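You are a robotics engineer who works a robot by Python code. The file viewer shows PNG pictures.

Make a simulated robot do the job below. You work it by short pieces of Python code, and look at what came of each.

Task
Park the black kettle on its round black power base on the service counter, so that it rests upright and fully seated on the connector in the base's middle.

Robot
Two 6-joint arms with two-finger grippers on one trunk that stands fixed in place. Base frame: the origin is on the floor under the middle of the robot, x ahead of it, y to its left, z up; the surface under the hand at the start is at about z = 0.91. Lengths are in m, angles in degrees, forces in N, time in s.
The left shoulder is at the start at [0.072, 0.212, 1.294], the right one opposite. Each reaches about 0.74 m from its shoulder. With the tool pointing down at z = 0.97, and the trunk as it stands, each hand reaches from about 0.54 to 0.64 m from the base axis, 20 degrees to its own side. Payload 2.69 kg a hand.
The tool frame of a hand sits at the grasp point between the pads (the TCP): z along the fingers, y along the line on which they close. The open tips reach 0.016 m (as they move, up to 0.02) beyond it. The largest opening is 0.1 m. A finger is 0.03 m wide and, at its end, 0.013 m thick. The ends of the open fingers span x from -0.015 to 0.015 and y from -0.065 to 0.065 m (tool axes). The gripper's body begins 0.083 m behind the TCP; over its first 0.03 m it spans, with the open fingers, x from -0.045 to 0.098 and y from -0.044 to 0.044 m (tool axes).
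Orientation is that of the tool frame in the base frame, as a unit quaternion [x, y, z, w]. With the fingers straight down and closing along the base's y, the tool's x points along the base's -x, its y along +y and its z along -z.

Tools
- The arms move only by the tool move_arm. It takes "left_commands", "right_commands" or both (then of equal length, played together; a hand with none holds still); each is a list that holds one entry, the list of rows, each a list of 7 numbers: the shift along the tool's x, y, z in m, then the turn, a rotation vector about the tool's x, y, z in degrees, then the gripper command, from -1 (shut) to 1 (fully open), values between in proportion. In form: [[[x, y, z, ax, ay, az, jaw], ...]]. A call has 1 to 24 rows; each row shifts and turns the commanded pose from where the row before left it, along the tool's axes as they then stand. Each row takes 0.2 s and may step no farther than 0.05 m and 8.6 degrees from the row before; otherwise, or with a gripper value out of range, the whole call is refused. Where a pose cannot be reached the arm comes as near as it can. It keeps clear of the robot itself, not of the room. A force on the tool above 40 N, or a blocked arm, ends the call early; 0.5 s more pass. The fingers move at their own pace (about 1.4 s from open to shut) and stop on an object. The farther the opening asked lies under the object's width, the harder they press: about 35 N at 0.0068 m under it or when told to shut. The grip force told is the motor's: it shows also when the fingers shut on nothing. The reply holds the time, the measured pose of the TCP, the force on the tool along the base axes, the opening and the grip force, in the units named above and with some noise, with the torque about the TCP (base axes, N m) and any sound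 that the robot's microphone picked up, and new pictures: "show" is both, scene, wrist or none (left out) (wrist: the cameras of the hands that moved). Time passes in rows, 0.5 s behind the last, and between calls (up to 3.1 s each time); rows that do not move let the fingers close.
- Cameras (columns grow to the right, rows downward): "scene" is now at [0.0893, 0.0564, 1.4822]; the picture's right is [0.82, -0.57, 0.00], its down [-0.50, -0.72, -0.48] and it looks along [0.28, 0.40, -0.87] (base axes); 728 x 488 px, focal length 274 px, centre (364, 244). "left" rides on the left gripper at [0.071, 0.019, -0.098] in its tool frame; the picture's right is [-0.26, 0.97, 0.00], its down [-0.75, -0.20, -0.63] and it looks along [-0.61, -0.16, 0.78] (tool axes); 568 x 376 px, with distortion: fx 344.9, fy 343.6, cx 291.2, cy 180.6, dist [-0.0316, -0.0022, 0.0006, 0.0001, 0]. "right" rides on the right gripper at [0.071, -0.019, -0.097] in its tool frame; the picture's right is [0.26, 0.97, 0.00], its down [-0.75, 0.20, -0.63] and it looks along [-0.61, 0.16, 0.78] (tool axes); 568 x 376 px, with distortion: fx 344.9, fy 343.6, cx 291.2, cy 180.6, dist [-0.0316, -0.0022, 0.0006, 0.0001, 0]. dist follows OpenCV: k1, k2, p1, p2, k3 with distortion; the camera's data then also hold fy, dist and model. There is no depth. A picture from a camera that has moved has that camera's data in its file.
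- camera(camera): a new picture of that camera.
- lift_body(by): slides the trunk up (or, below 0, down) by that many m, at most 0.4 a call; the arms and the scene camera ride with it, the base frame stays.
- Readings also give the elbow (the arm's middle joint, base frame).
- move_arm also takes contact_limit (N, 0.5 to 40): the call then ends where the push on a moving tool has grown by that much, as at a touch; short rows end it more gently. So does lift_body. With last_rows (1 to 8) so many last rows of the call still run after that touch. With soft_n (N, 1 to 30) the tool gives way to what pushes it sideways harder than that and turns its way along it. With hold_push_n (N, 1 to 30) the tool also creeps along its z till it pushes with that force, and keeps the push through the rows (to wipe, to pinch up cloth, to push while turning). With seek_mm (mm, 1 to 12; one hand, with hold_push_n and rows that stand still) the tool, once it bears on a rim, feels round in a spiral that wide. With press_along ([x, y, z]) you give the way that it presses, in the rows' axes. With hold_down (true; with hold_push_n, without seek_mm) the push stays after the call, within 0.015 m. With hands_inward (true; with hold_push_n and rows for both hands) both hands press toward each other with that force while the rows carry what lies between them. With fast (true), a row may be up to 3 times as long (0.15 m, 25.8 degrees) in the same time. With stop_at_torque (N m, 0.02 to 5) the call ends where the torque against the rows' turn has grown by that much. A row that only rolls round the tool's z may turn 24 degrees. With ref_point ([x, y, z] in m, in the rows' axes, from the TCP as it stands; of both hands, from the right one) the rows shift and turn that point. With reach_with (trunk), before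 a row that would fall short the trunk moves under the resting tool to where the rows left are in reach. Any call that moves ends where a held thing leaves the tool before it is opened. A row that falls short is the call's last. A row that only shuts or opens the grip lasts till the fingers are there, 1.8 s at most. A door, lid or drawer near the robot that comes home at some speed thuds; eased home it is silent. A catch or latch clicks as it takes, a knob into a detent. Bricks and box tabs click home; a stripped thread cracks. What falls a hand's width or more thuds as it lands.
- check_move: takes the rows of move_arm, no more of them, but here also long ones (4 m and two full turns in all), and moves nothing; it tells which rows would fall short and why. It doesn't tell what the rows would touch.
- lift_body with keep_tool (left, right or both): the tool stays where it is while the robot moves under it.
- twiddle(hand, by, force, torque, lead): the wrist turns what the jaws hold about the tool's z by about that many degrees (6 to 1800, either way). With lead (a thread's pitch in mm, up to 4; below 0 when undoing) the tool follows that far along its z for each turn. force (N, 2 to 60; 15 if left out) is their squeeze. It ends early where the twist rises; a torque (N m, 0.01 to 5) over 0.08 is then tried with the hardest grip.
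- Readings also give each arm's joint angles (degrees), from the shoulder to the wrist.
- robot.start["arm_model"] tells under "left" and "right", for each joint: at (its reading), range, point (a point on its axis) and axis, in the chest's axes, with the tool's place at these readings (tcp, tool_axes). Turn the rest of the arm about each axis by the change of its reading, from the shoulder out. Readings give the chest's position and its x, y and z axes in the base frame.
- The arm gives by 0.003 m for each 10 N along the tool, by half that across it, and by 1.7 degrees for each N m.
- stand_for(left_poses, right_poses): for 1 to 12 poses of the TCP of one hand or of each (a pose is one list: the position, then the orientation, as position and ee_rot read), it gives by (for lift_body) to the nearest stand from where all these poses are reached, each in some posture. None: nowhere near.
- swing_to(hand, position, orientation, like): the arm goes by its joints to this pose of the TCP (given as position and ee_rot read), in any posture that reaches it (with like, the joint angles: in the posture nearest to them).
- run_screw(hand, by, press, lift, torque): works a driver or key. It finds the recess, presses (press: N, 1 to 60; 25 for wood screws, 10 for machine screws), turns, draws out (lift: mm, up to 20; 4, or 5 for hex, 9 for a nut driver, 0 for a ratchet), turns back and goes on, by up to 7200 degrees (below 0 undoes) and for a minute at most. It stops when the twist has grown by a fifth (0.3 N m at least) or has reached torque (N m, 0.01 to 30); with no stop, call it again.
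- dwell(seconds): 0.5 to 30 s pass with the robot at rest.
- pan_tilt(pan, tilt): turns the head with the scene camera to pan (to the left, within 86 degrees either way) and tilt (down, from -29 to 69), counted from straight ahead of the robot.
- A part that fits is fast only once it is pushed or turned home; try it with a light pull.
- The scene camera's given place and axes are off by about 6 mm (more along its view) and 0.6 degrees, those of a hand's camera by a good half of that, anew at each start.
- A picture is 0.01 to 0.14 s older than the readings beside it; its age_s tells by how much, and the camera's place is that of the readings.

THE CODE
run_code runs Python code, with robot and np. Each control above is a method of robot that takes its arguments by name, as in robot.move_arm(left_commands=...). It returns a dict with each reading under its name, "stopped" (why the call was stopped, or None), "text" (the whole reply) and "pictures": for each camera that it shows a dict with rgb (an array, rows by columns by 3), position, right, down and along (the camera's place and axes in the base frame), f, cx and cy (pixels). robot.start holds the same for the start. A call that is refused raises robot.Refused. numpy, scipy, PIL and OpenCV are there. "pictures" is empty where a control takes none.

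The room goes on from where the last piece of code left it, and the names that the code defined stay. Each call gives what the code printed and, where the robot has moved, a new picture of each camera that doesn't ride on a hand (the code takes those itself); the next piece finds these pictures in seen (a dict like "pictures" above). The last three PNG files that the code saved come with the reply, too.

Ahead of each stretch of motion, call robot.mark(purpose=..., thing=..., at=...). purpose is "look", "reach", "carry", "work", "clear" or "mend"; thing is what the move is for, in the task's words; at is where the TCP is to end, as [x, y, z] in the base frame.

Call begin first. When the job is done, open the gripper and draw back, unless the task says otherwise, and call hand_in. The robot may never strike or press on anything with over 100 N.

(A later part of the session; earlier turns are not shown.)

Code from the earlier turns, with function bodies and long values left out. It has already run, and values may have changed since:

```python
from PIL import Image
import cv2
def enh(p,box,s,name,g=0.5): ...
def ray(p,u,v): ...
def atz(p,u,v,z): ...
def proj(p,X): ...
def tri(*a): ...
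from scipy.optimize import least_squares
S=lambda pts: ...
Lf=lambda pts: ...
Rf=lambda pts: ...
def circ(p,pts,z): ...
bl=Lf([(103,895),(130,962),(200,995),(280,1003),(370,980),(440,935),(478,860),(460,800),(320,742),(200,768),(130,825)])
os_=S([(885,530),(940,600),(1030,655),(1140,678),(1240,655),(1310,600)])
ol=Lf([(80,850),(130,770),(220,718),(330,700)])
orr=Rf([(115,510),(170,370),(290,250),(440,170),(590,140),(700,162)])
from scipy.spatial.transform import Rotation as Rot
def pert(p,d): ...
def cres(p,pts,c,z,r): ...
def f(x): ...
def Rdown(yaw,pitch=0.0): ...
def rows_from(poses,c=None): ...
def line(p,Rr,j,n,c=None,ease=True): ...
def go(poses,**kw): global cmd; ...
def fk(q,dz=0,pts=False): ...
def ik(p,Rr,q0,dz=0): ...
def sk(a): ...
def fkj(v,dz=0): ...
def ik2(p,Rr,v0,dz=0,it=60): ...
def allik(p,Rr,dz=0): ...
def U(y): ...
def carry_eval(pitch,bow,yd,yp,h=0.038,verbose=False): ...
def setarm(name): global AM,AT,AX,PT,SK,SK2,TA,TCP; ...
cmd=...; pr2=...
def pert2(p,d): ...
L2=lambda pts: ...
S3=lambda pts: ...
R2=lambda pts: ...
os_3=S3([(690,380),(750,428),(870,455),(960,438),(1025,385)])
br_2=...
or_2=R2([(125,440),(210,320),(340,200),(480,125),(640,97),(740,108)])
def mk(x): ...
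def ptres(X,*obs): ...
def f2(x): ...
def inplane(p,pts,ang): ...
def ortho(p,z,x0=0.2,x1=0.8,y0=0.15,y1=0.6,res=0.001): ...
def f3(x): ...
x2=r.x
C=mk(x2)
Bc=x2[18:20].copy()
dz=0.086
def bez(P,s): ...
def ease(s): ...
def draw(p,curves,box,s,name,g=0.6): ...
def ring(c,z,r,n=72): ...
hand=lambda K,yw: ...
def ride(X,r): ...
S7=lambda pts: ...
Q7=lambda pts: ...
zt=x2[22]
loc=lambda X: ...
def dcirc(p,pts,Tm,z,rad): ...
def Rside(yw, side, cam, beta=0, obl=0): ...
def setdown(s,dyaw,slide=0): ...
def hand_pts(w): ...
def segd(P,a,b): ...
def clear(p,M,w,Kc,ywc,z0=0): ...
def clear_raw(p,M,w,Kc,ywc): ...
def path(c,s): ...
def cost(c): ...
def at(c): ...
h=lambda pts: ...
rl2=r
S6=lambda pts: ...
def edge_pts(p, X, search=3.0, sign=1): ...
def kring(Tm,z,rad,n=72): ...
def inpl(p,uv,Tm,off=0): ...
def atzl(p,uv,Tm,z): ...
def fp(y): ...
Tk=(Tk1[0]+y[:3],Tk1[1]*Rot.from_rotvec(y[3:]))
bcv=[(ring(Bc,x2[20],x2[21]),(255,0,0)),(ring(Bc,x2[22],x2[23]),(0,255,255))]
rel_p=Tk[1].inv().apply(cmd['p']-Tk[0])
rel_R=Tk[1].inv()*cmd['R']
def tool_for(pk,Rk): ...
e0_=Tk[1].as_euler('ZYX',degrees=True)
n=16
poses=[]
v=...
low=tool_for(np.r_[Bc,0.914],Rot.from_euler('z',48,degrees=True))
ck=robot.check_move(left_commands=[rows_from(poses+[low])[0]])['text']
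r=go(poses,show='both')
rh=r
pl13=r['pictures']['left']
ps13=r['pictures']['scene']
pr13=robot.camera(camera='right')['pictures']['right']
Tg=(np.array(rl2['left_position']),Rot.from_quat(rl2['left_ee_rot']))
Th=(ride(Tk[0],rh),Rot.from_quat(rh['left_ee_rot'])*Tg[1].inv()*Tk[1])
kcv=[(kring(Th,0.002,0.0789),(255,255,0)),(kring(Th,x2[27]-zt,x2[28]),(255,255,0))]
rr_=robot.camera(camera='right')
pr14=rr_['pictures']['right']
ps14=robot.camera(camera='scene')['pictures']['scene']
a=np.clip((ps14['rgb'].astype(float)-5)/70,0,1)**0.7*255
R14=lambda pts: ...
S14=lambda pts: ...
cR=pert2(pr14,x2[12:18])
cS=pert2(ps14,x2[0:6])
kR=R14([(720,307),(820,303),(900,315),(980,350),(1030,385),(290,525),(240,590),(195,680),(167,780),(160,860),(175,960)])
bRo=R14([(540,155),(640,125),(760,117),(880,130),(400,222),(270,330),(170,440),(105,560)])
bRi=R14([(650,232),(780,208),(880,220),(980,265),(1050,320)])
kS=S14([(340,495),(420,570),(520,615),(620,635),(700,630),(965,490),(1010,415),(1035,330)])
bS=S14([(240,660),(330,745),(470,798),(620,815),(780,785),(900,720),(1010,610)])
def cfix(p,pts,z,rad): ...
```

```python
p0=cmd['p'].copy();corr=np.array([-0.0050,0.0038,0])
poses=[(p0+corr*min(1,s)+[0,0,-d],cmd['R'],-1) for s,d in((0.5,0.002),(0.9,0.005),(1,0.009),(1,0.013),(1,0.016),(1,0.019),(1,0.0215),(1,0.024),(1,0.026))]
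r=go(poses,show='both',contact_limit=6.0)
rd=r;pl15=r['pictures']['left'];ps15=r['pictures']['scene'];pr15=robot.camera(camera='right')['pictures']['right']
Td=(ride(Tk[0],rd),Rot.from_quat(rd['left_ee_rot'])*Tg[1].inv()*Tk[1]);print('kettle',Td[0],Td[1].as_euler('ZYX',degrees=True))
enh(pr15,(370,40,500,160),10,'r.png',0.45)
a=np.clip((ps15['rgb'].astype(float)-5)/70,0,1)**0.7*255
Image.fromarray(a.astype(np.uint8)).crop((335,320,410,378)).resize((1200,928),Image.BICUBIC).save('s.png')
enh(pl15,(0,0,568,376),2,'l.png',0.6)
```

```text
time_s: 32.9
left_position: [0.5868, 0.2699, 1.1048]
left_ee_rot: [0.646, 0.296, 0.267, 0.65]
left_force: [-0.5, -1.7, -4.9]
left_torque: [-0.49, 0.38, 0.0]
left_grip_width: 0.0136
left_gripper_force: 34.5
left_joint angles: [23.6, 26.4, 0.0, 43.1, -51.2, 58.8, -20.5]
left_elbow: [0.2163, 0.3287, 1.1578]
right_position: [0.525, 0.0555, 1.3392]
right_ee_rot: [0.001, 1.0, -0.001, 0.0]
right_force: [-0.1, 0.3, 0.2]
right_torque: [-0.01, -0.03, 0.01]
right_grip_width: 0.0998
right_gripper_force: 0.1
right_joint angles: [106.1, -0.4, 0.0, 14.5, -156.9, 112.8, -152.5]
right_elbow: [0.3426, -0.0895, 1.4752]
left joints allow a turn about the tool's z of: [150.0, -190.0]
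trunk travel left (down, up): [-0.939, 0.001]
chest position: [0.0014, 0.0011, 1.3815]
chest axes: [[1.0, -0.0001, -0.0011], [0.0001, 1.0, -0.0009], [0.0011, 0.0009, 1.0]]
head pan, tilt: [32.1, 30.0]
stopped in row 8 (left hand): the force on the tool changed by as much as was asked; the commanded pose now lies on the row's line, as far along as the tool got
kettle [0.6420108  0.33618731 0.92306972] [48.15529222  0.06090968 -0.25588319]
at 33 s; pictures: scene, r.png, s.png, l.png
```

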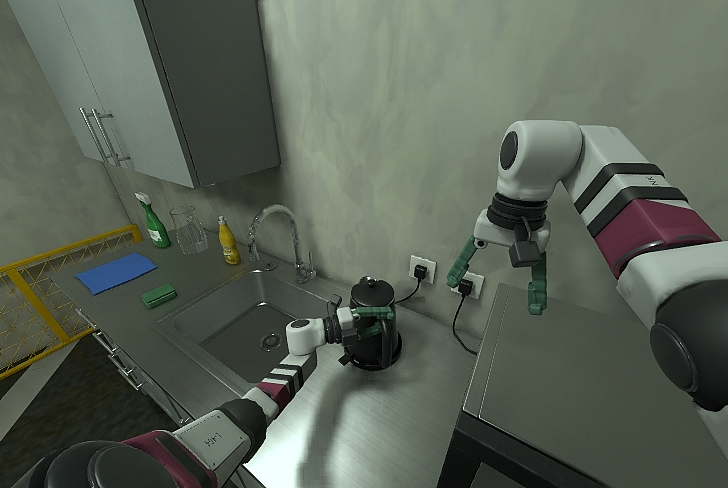

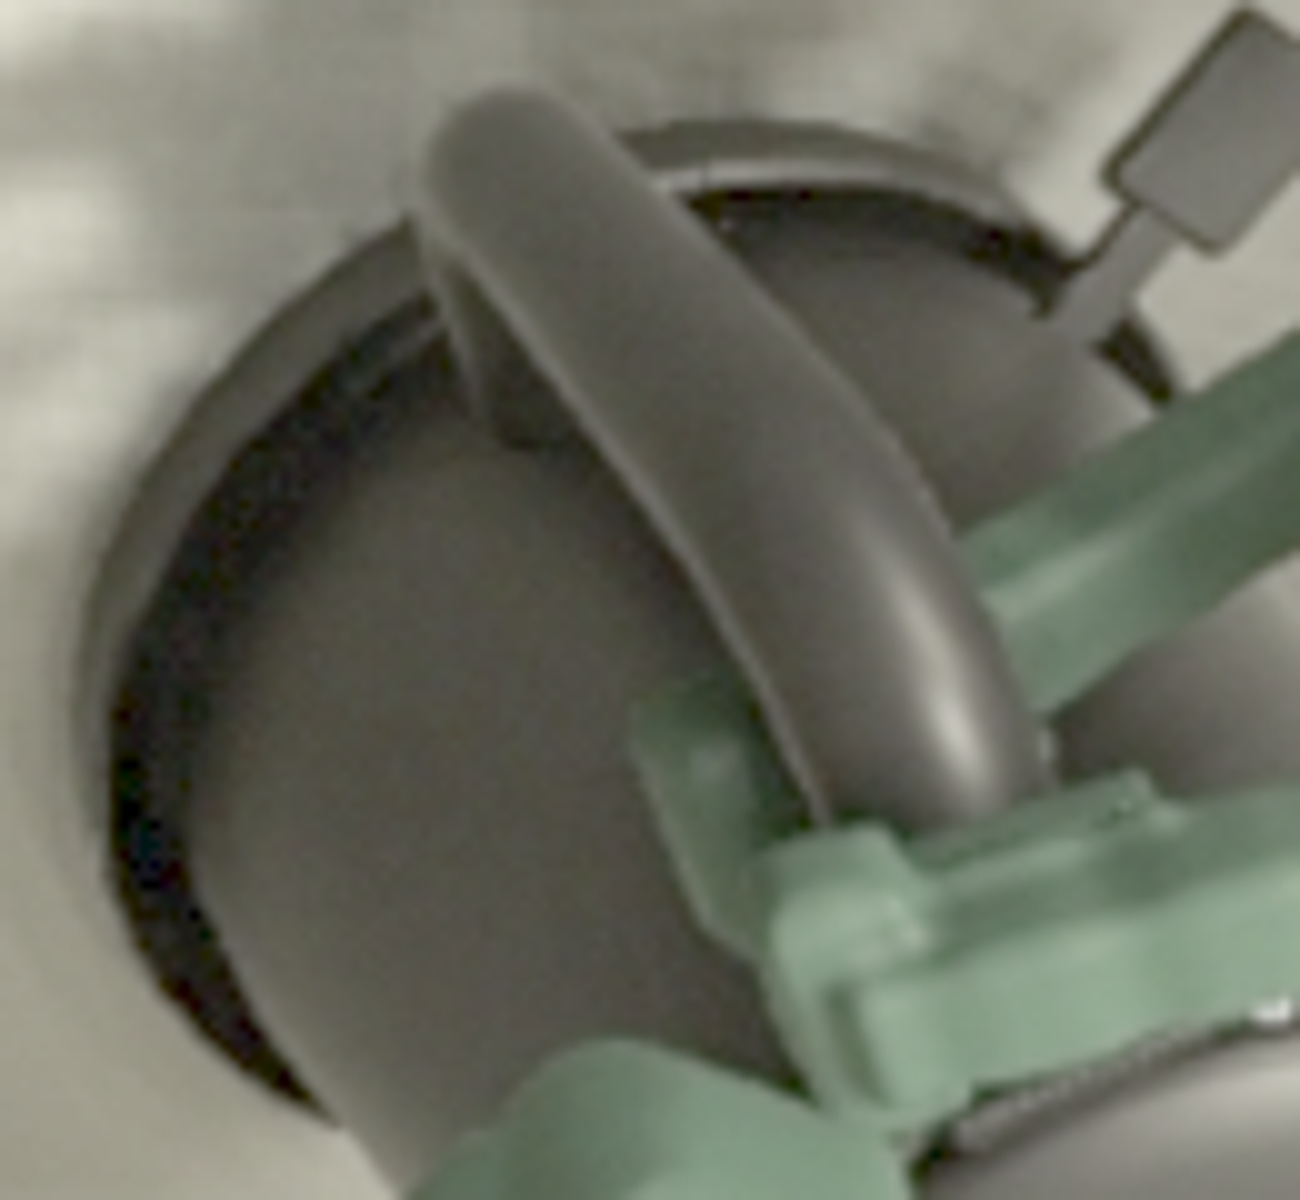

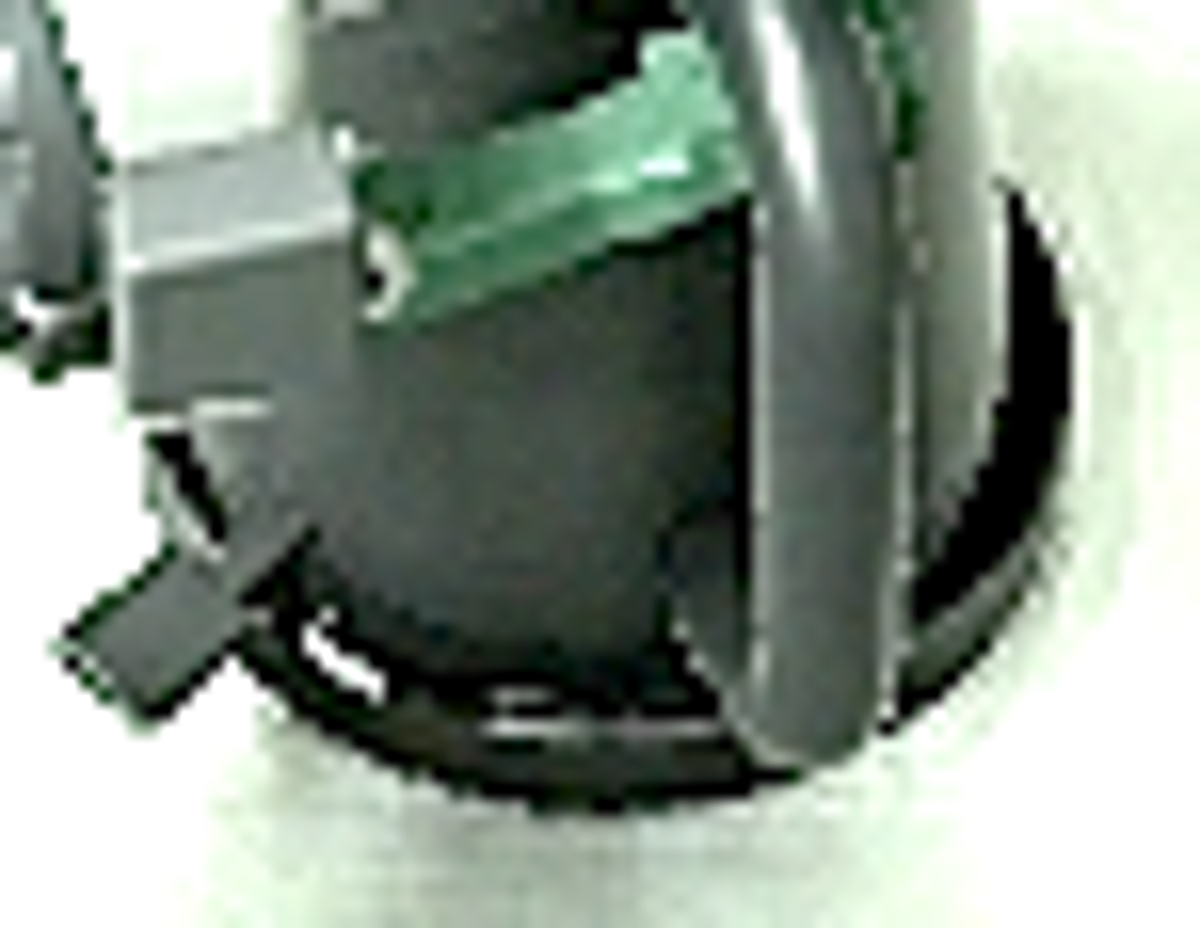

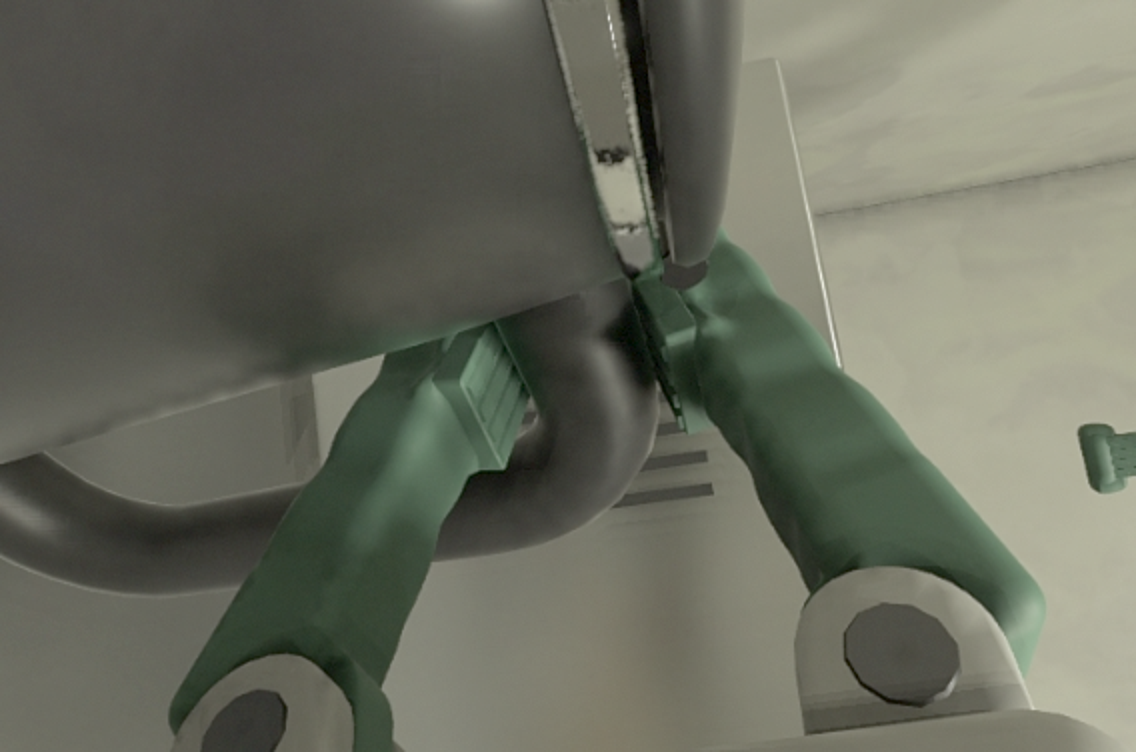

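```python
r=robot.dwell(seconds=0.8);print({k:r[k] for k in r if k.startswith('left')});rdw=r
# base profile from the earlier unobstructed views
top_r2=R2([(380,920),(270,880),(175,800),(125,700),(690,875),(800,795),(900,690),(980,560),(1013,430),(1000,320),(950,235)])
hi_r2=R2([(250,340),(350,240),(480,170),(620,137),(760,143)])
top_l=Lf([(78,900),(110,975),(180,1018),(260,1032),(350,1018),(440,975),(495,915),(508,860),(490,800)])
hi_l=Lf([(160,785),(230,745),(310,733),(380,742)])
for z in (0.922,0.925,0.928,0.931):
    print(z,'r2',circ(C['r2'],top_r2,z),circ(C['r2'],top_r2+hi_r2,z),'l',circ(C['l'],top_l,z),circ(C['l'],top_l+hi_l,z))
print('floor',circ(C['r2'],br_2,0.9186),circ(C['l'],bl,0.9186))
for z in (0.900,0.903,0.906,0.909):
    print('bottom',z,[ (k,round(float(np.mean(cres(C[k],pts,Bc,z,0)))/1000,4)) for k,pts in(('s',os_),('s3',os_3),('l',ol),('r',orr),('r2',or_2))])
pr16=robot.camera(camera='right')['pictures']['right']
acc=np.mean([robot.camera(camera='right')['pictures']['right']['rgb'].astype(float) for _ in range(6)],0)
a=np.clip((acc-2)/60,0,1)**0.6*255;pq=dict(pert2(pr16,x2[12:18]));pq['rgb']=a.astype(np.uint8)
draw(pq,[(ring(Bc,x2[20],x2[21]),(255,0,0))],(370,40,500,160),10,'r.png',1.0)
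enh(pr2,(365,40,505,170),8,'r0.png',0.4)
```

```text
{'left_position': [0.5867, 0.2696, 1.1047], 'left_ee_rot': [0.648, 0.295, 0.267, 0.649], 'left_force': [-1.0, 0.0, -4.2], 'left_mean force': [-0.55, -0.73, -5.02], 'left_torque': [-0.47, 0.48, 0.01], 'left_grip_width': 0.0136, 'left_gripper_force': 34.7, 'left_joint angles': [23.6, 26.4, 0.0, 43.0, -51.2, 58.8, -20.6], 'left_elbow': [0.2163, 0.3287, 1.1578]}
0.922 r2 (array([0.6464, 0.3333, 0.0909]), np.float64(0.0013)) (array([0.6474, 0.3346, 0.09  ]), np.float64(0.0014)) l (array([0.65  , 0.3333, 0.0904]), np.float64(0.0004)) (array([0.6508, 0.3334, 0.0899]), np.float64(0.0009))
0.925 r2 (array([0.6453, 0.3315, 0.0903]), np.float64(0.0013)) (array([0.6463, 0.3328, 0.0894]), np.float64(0.0014)) l (array([0.6467, 0.3332, 0.0897]), np.float64(0.0004)) (array([0.6475, 0.3333, 0.0892]), np.float64(0.0009))
0.928 r2 (array([0.6442, 0.3298, 0.0898]), np.float64(0.0013)) (array([0.6451, 0.3311, 0.0889]), np.float64(0.0014)) l (array([0.6435, 0.3331, 0.089 ]), np.float64(0.0004)) (array([0.6443, 0.3333, 0.0886]), np.float64(0.0009))
0.931 r2 (array([0.643 , 0.328 , 0.0893]), np.float64(0.0013)) (array([0.644 , 0.3294, 0.0884]), np.float64(0.0014)) l (array([0.6402, 0.3331, 0.0884]), np.float64(0.0004)) (array([0.641 , 0.3332, 0.0879]), np.float64(0.0009))
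floor (array([0.6461, 0.3337, 0.0788]), np.float64(0.0006)) (array([0.6462, 0.3329, 0.0786]), np.float64(0.001))
bottom 0.9 [('s', 0.0855), ('s3', 0.0856), ('l', 0.085), ('r', 0.0872), ('r2', 0.0871)]
bottom 0.903 [('s', 0.0873), ('s3', 0.0872), ('l', 0.0867), ('r', 0.0885), ('r2', 0.0883)]
bottom 0.906 [('s', 0.089), ('s3', 0.0887), ('l', 0.0885), ('r', 0.0898), ('r2', 0.0894)]
bottom 0.909 [('s', 0.0908), ('s3', 0.0903), ('l', 0.0903), ('r', 0.091), ('r2', 0.0906)]
at 34 s; pictures: scene, r.png, r0.png
```

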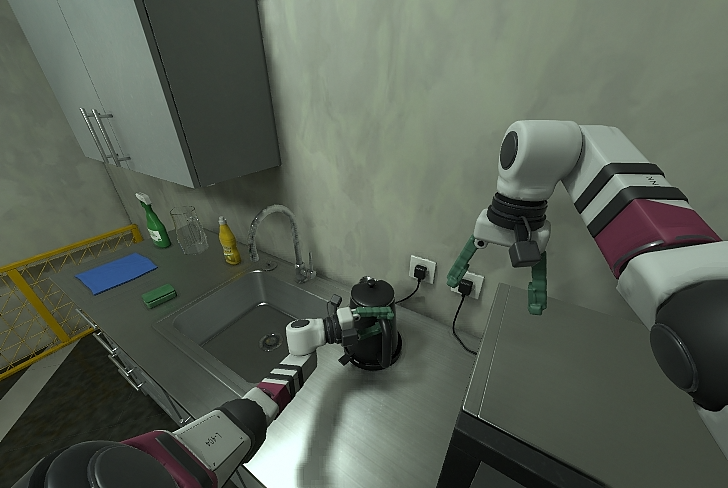

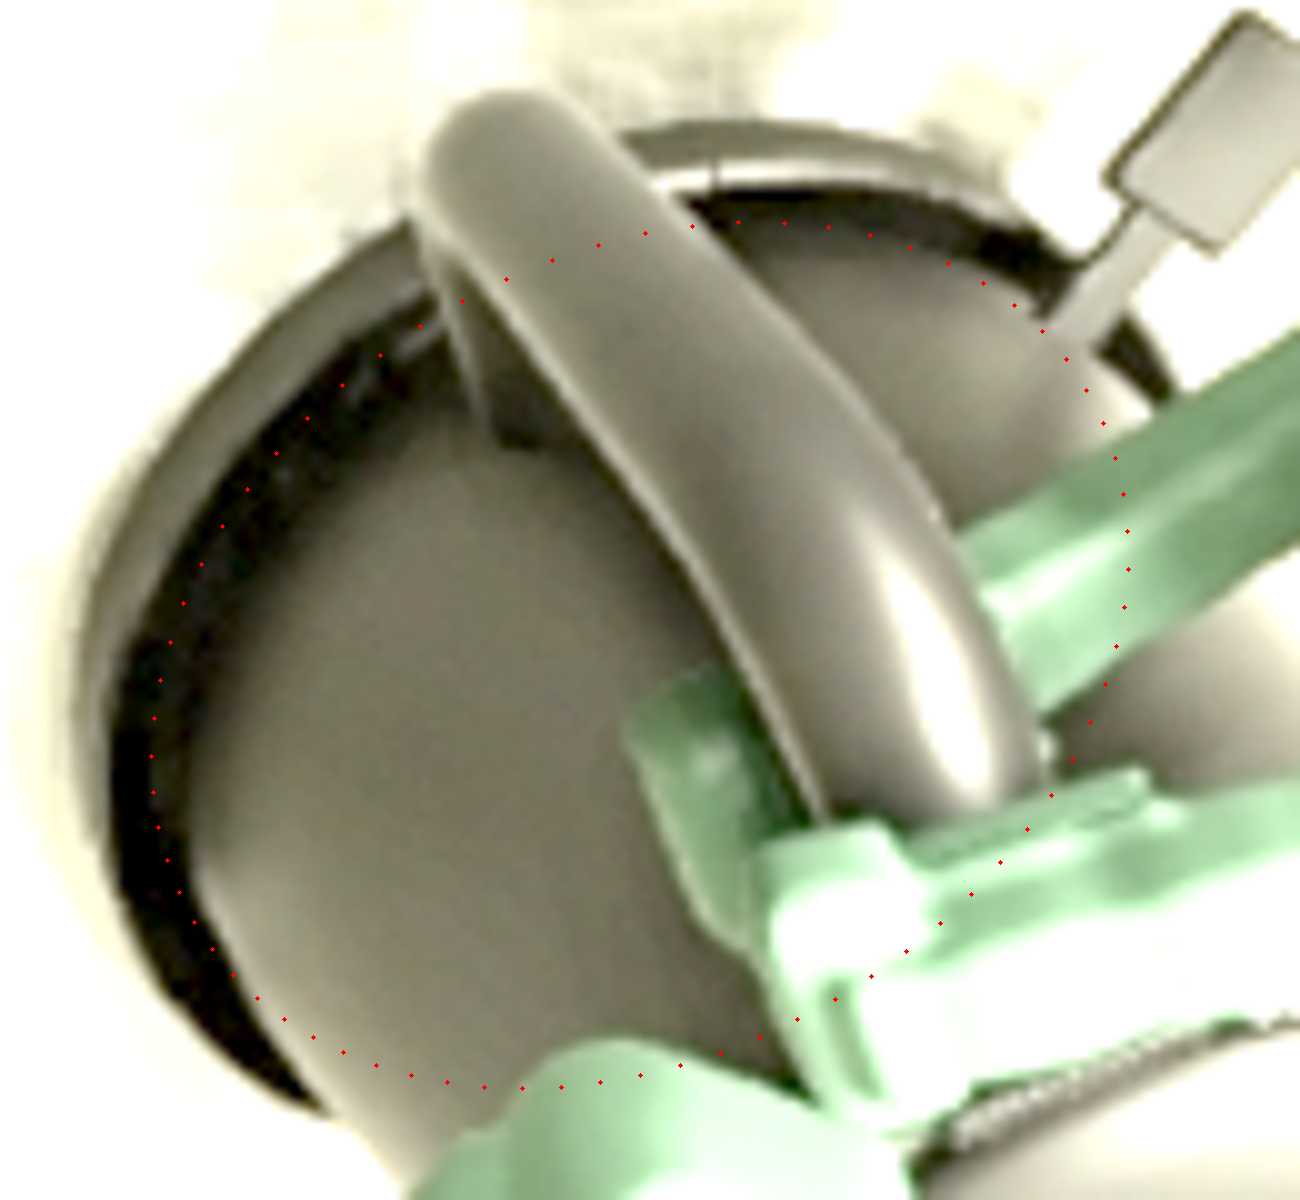

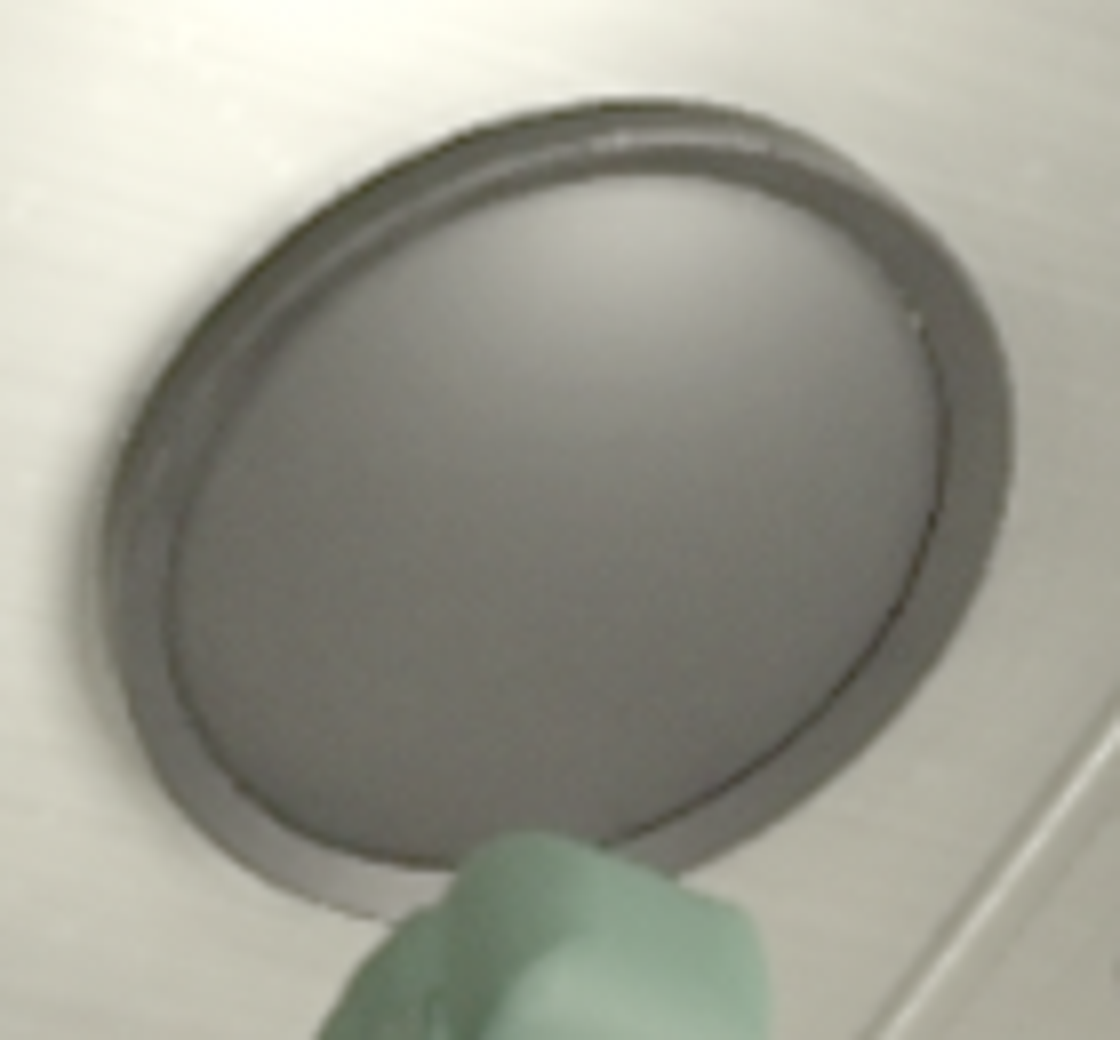

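```python
cmd['p']=np.array(rdw['left_position']);p0=cmd['p'].copy();corr=np.array([0.0028,-0.0004,0])
poses=[(p0+corr*s+[0,0,-d],cmd['R'],-1) for s,d in((0.6,0.0003),(1,0.001),(1,0.0025),(1,0.004),(1,0.0055),(1,0.007),(1,0.0085))]
r=go(poses,show='both',contact_limit=8.0)
rd2=r;pl17=r['pictures']['left'];ps17=r['pictures']['scene']
Td=(ride(Tk[0],rd2),Rot.from_quat(rd2['left_ee_rot'])*Tg[1].inv()*Tk[1]);print('kettle',Td[0],Td[1].as_euler('ZYX',degrees=True))
def rview(name):
    ps_=[robot.camera(camera='right')['pictures']['right'] for _ in range(6)]
    acc=np.mean([p['rgb'].astype(float) for p in ps_],0)
    a=np.clip((acc-2)/60,0,1)**0.6*255;pq=dict(pert2(ps_[0],x2[12:18]));pq['rgb']=a.astype(np.uint8)
    draw(pq,[(ring(Bc,x2[20],x2[21]),(255,0,0))],(370,40,500,160),10,name,1.0);return pq
pq2=rview('r.png')
a=np.clip((ps17['rgb'].astype(float)-5)/70,0,1)**0.7*255
Image.fromarray(a.astype(np.uint8)).crop((335,320,410,378)).resize((1200,928),Image.BICUBIC).save('s.png')
enh(pl17,(0,0,568,376),2,'l.png',0.6)
```

```text
time_s: 35.2
left_position: [0.5888, 0.2693, 1.1048]
left_ee_rot: [0.648, 0.294, 0.267, 0.65]
left_force: [-1.1, -1.8, -1.7]
left_torque: [-0.42, 0.39, 0.0]
left_grip_width: 0.0136
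left_gripper_force: 34.5
left_joint angles: [24.4, 26.3, 0.0, 41.6, -51.0, 59.3, -21.2]
left_elbow: [0.222, 0.3276, 1.1596]
right_position: [0.5245, 0.0538, 1.3391]
right_ee_rot: [0.001, 1.0, -0.001, 0.0]
right_force: [-0.3, 0.9, 0.5]
right_torque: [-0.02, 0.01, -0.02]
right_grip_width: 0.0998
right_gripper_force: 0.0
right_joint angles: [106.0, -0.3, 0.0, 14.6, -156.9, 112.9, -152.4]
right_elbow: [0.3426, -0.0895, 1.4752]
left joints allow a turn about the tool's z of: [150.0, -190.0]
trunk travel left (down, up): [-0.939, 0.001]
chest position: [-0.0004, 0.0016, 1.38]
chest axes: [[1.0, -0.0001, -0.0003], [0.0001, 1.0, -0.0003], [0.0003, 0.0003, 1.0]]
head pan, tilt: [32.1, 30.0]
stopped in row 5 (left hand): the force on the tool changed by as much as was asked; the commanded pose now lies on the row's line, as far along as the tool got
kettle [0.6445399  0.33604453 0.92339887] [47.93921564 -0.1541907  -0.18062316]
at 35 s; pictures: scene, r.png, s.png, l.png
```

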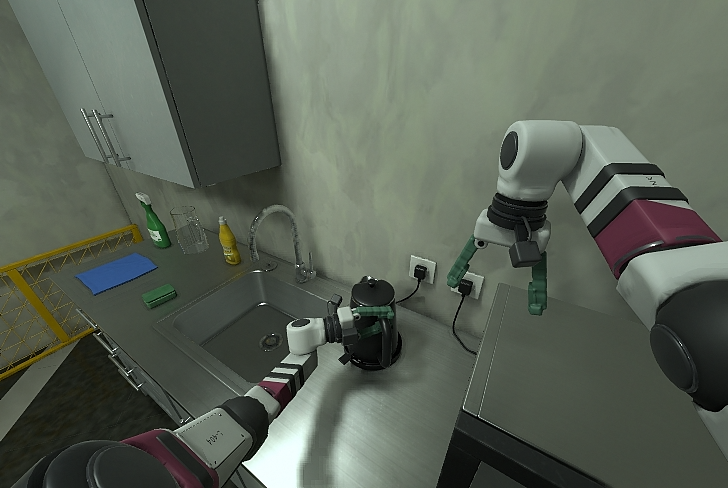

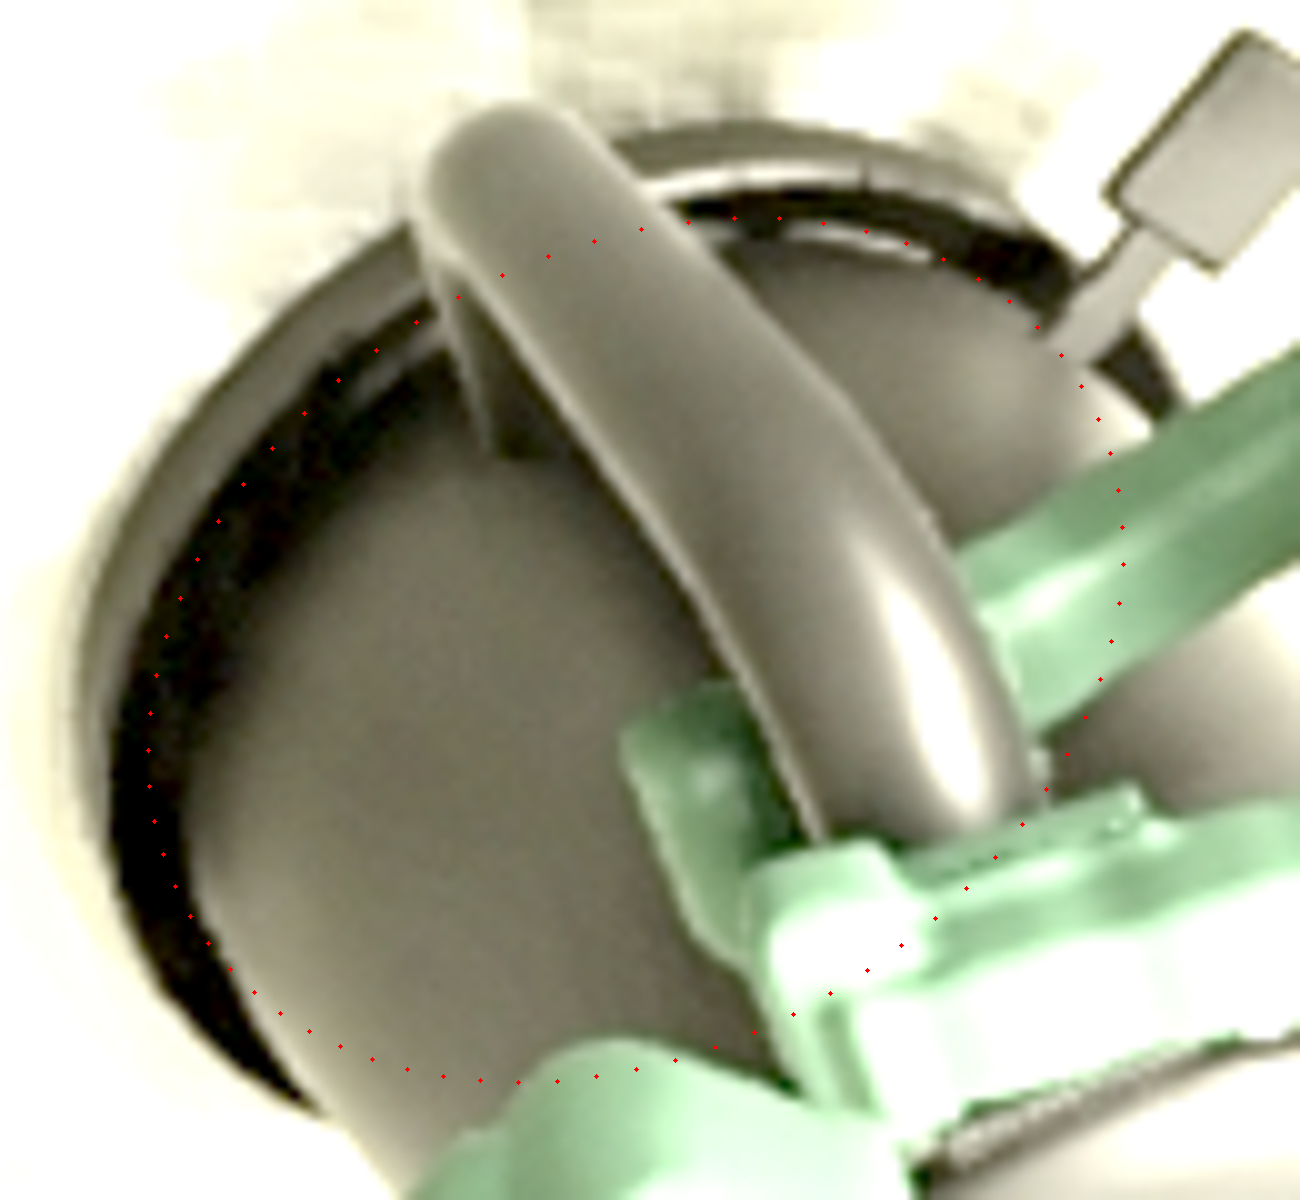

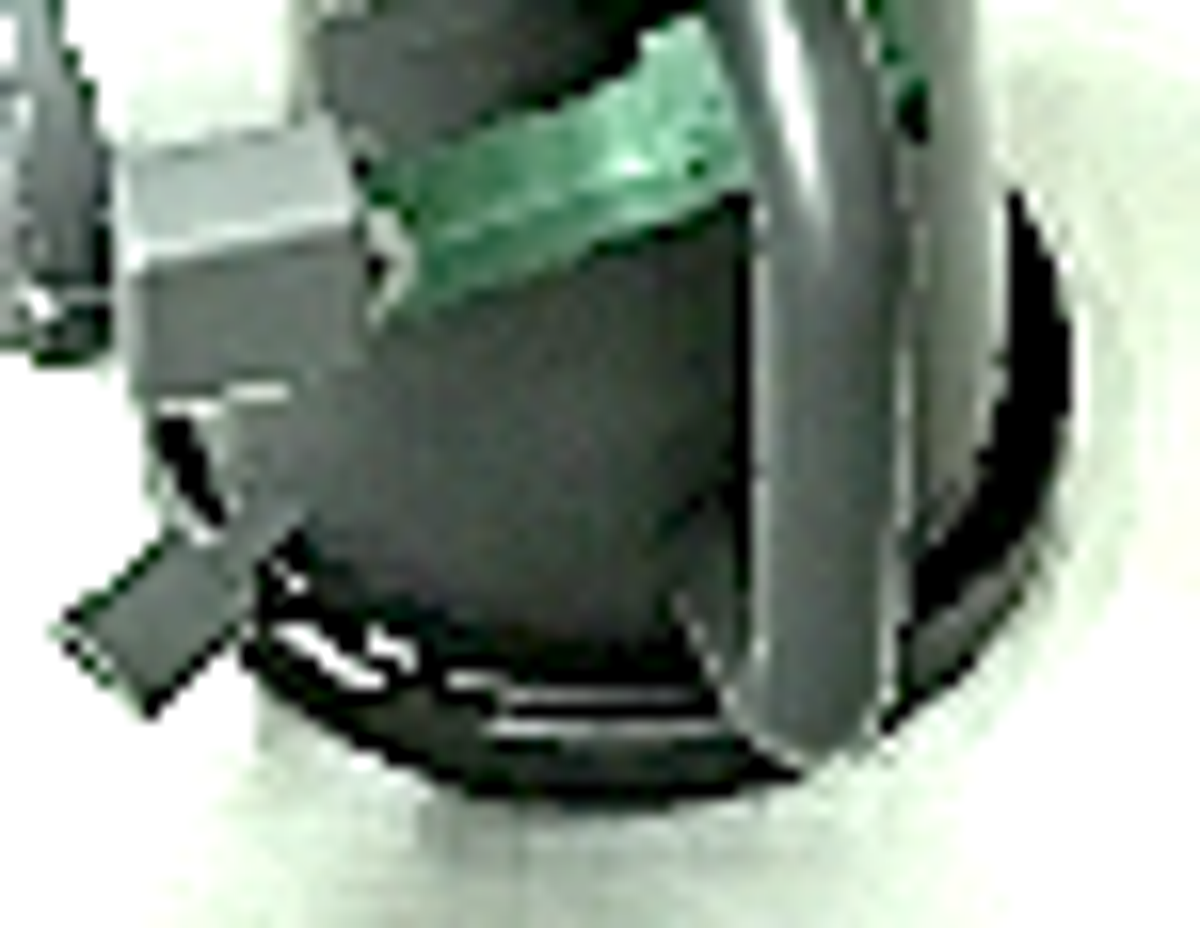

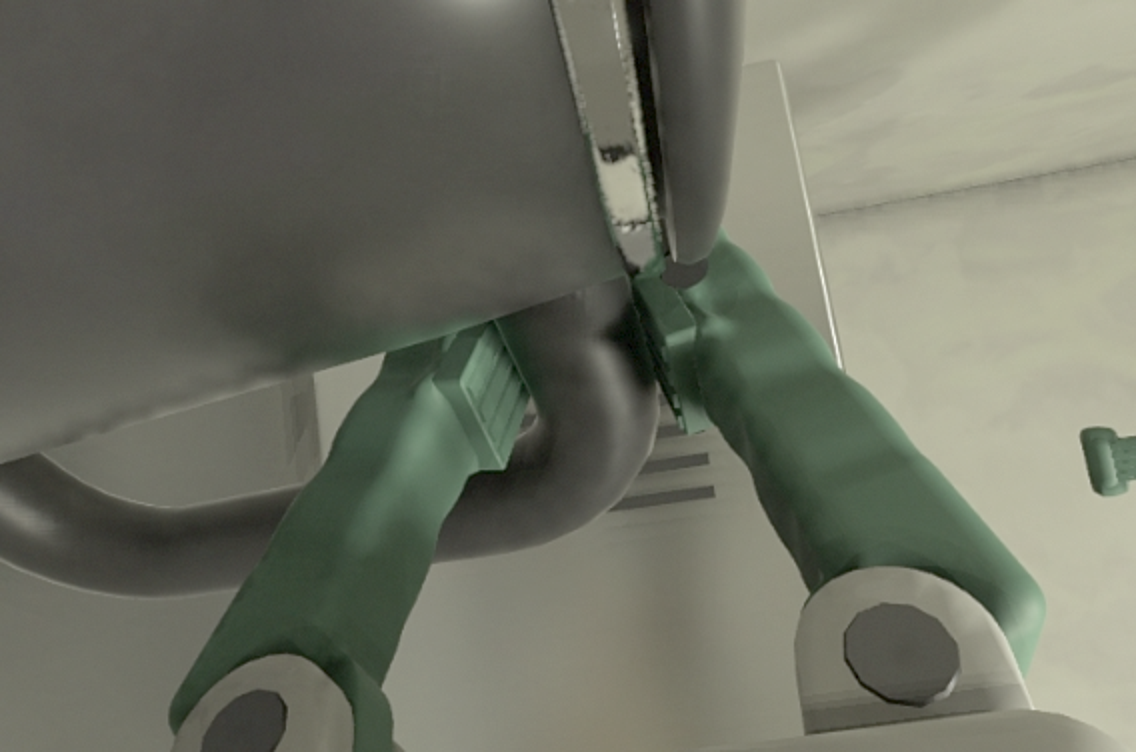

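```python
r=robot.dwell(seconds=1.0);print({k:r[k] for k in r if k.startswith('left')});rdw2=r
F=np.array(r['left_mean force']);tq=(np.array(r['left_torque'])+np.array(rd2['left_torque']))/2
dF=F-[0,0,-8.35];dT=np.array(r['left_torque'])-[-0.44,0.39,0]
cop=np.array([(-0.182*dF[0]-dT[1])/dF[2],(dT[0]-0.182*dF[1])/dF[2]])+r['left_position'][:2]
print('CoP rel. base centre',cop-Bc)
ims=[]
for k in('r2','r','l','s3','s'):
    o=ortho(C[k],0.9186,Bc[0]-0.11,Bc[0]+0.11,Bc[1]-0.11,Bc[1]+0.11,0.0005).astype(float).mean(2)
    o=o-cv2.GaussianBlur(o,(0,0),10);ims.append(np.clip(128+o*8,0,255).astype(np.uint8))
Image.fromarray(np.hstack(ims[:3])).save('o.png')
ims=[ortho(C[k],0.9074,0.52,0.87,0.2,0.55,0.0008) for k in('r','l','s3')]
Image.fromarray(np.hstack(ims)).save('o2.png')
```

```text
{'left_position': [0.5893, 0.2688, 1.1048], 'left_ee_rot': [0.649, 0.295, 0.267, 0.648], 'left_force': [-1.3, -0.2, -3.0], 'left_mean force': [-0.4, 0.08, -2.0], 'left_torque': [-0.41, 0.32, 0.05], 'left_grip_width': 0.0136, 'left_gripper_force': 34.8, 'left_joint angles': [24.3, 26.3, 0.0, 42.0, -51.4, 59.0, -20.8], 'left_elbow': [0.2203, 0.3277, 1.1609]}
CoP rel. base centre [-0.03442437 -0.06207313]
at 36 s; pictures: scene, o.png, o2.png
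```

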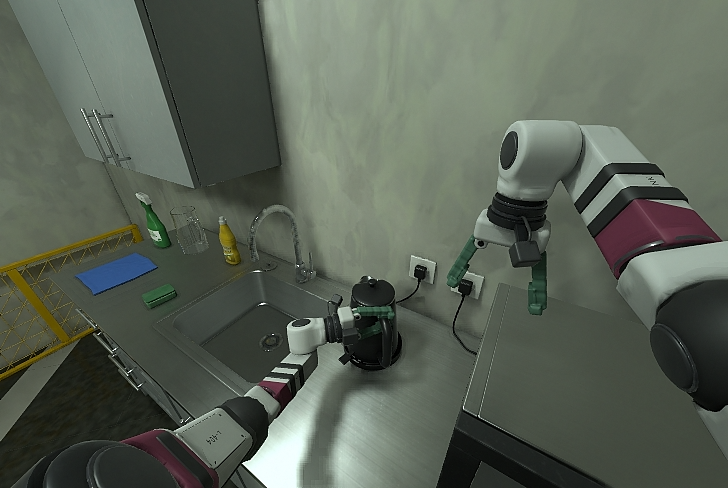

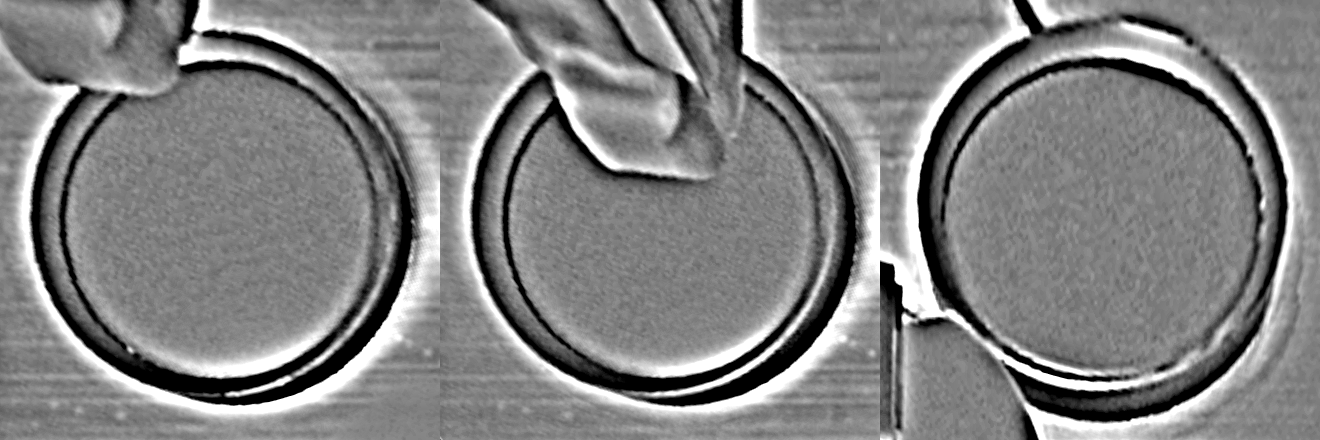

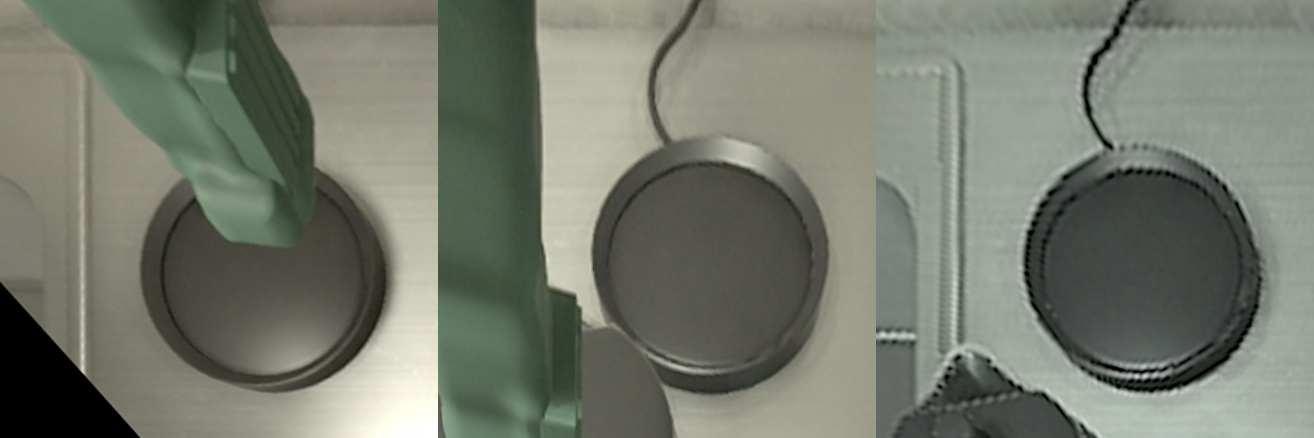

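```python
cmd['p']=np.array(rdw2['left_position'])
Rz=Rside(48,1,1);endp=cmd['p']+Rz.apply([-0.025,0.01,-0.135])
robot.mark(purpose='clear',thing='black kettle',at=[float(a) for a in endp])
r=go([(cmd['p'],cmd['R'],0.0)],show='both')
ro=r;pl18=r['pictures']['left'];ps18=r['pictures']['scene']
pq3=rview('r.png')
enh(ps18,(310,255,440,385),8,'s.png',0.5)
enh(pl18,(0,0,568,376),2,'l.png',0.6)
```

```text
time_s: 39.0
left_position: [0.5893, 0.269, 1.1049]
left_ee_rot: [0.649, 0.297, 0.267, 0.648]
left_force: [-0.5, -0.4, 0.7]
left_mean force: [0.3, 0.06, -0.97]
left_torque: [-0.03, -0.02, 0.0]
left_grip_width: 0.0496
left_gripper_force: 0.2
left_joint angles: [24.4, 26.4, 0.0, 41.7, -51.4, 59.1, -20.7]
left_elbow: [0.2184, 0.3294, 1.1595]
right_position: [0.5244, 0.0538, 1.3393]
right_ee_rot: [0.001, 1.0, -0.001, 0.0]
right_force: [0.6, 0.6, 0.1]
right_mean force: [0.0, -0.06, -0.1]
right_torque: [0.01, 0.01, 0.02]
right_grip_width: 0.0998
right_gripper_force: 0.1
right_joint angles: [106.1, -0.4, 0.0, 14.5, -156.9, 112.9, -152.5]
right_elbow: [0.3426, -0.0895, 1.4752]
left joints allow a turn about the tool's z of: [150.0, -190.0]
trunk travel left (down, up): [-0.939, 0.001]
chest position: [-0.0005, 0.0015, 1.38]
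chest axes: [[1.0, 0.0, -0.0002], [0.0, 1.0, -0.0002], [0.0002, 0.0002, 1.0]]
head pan, tilt: [32.1, 30.0]
at 39 s; pictures: scene, r.png, s.png, l.png
```

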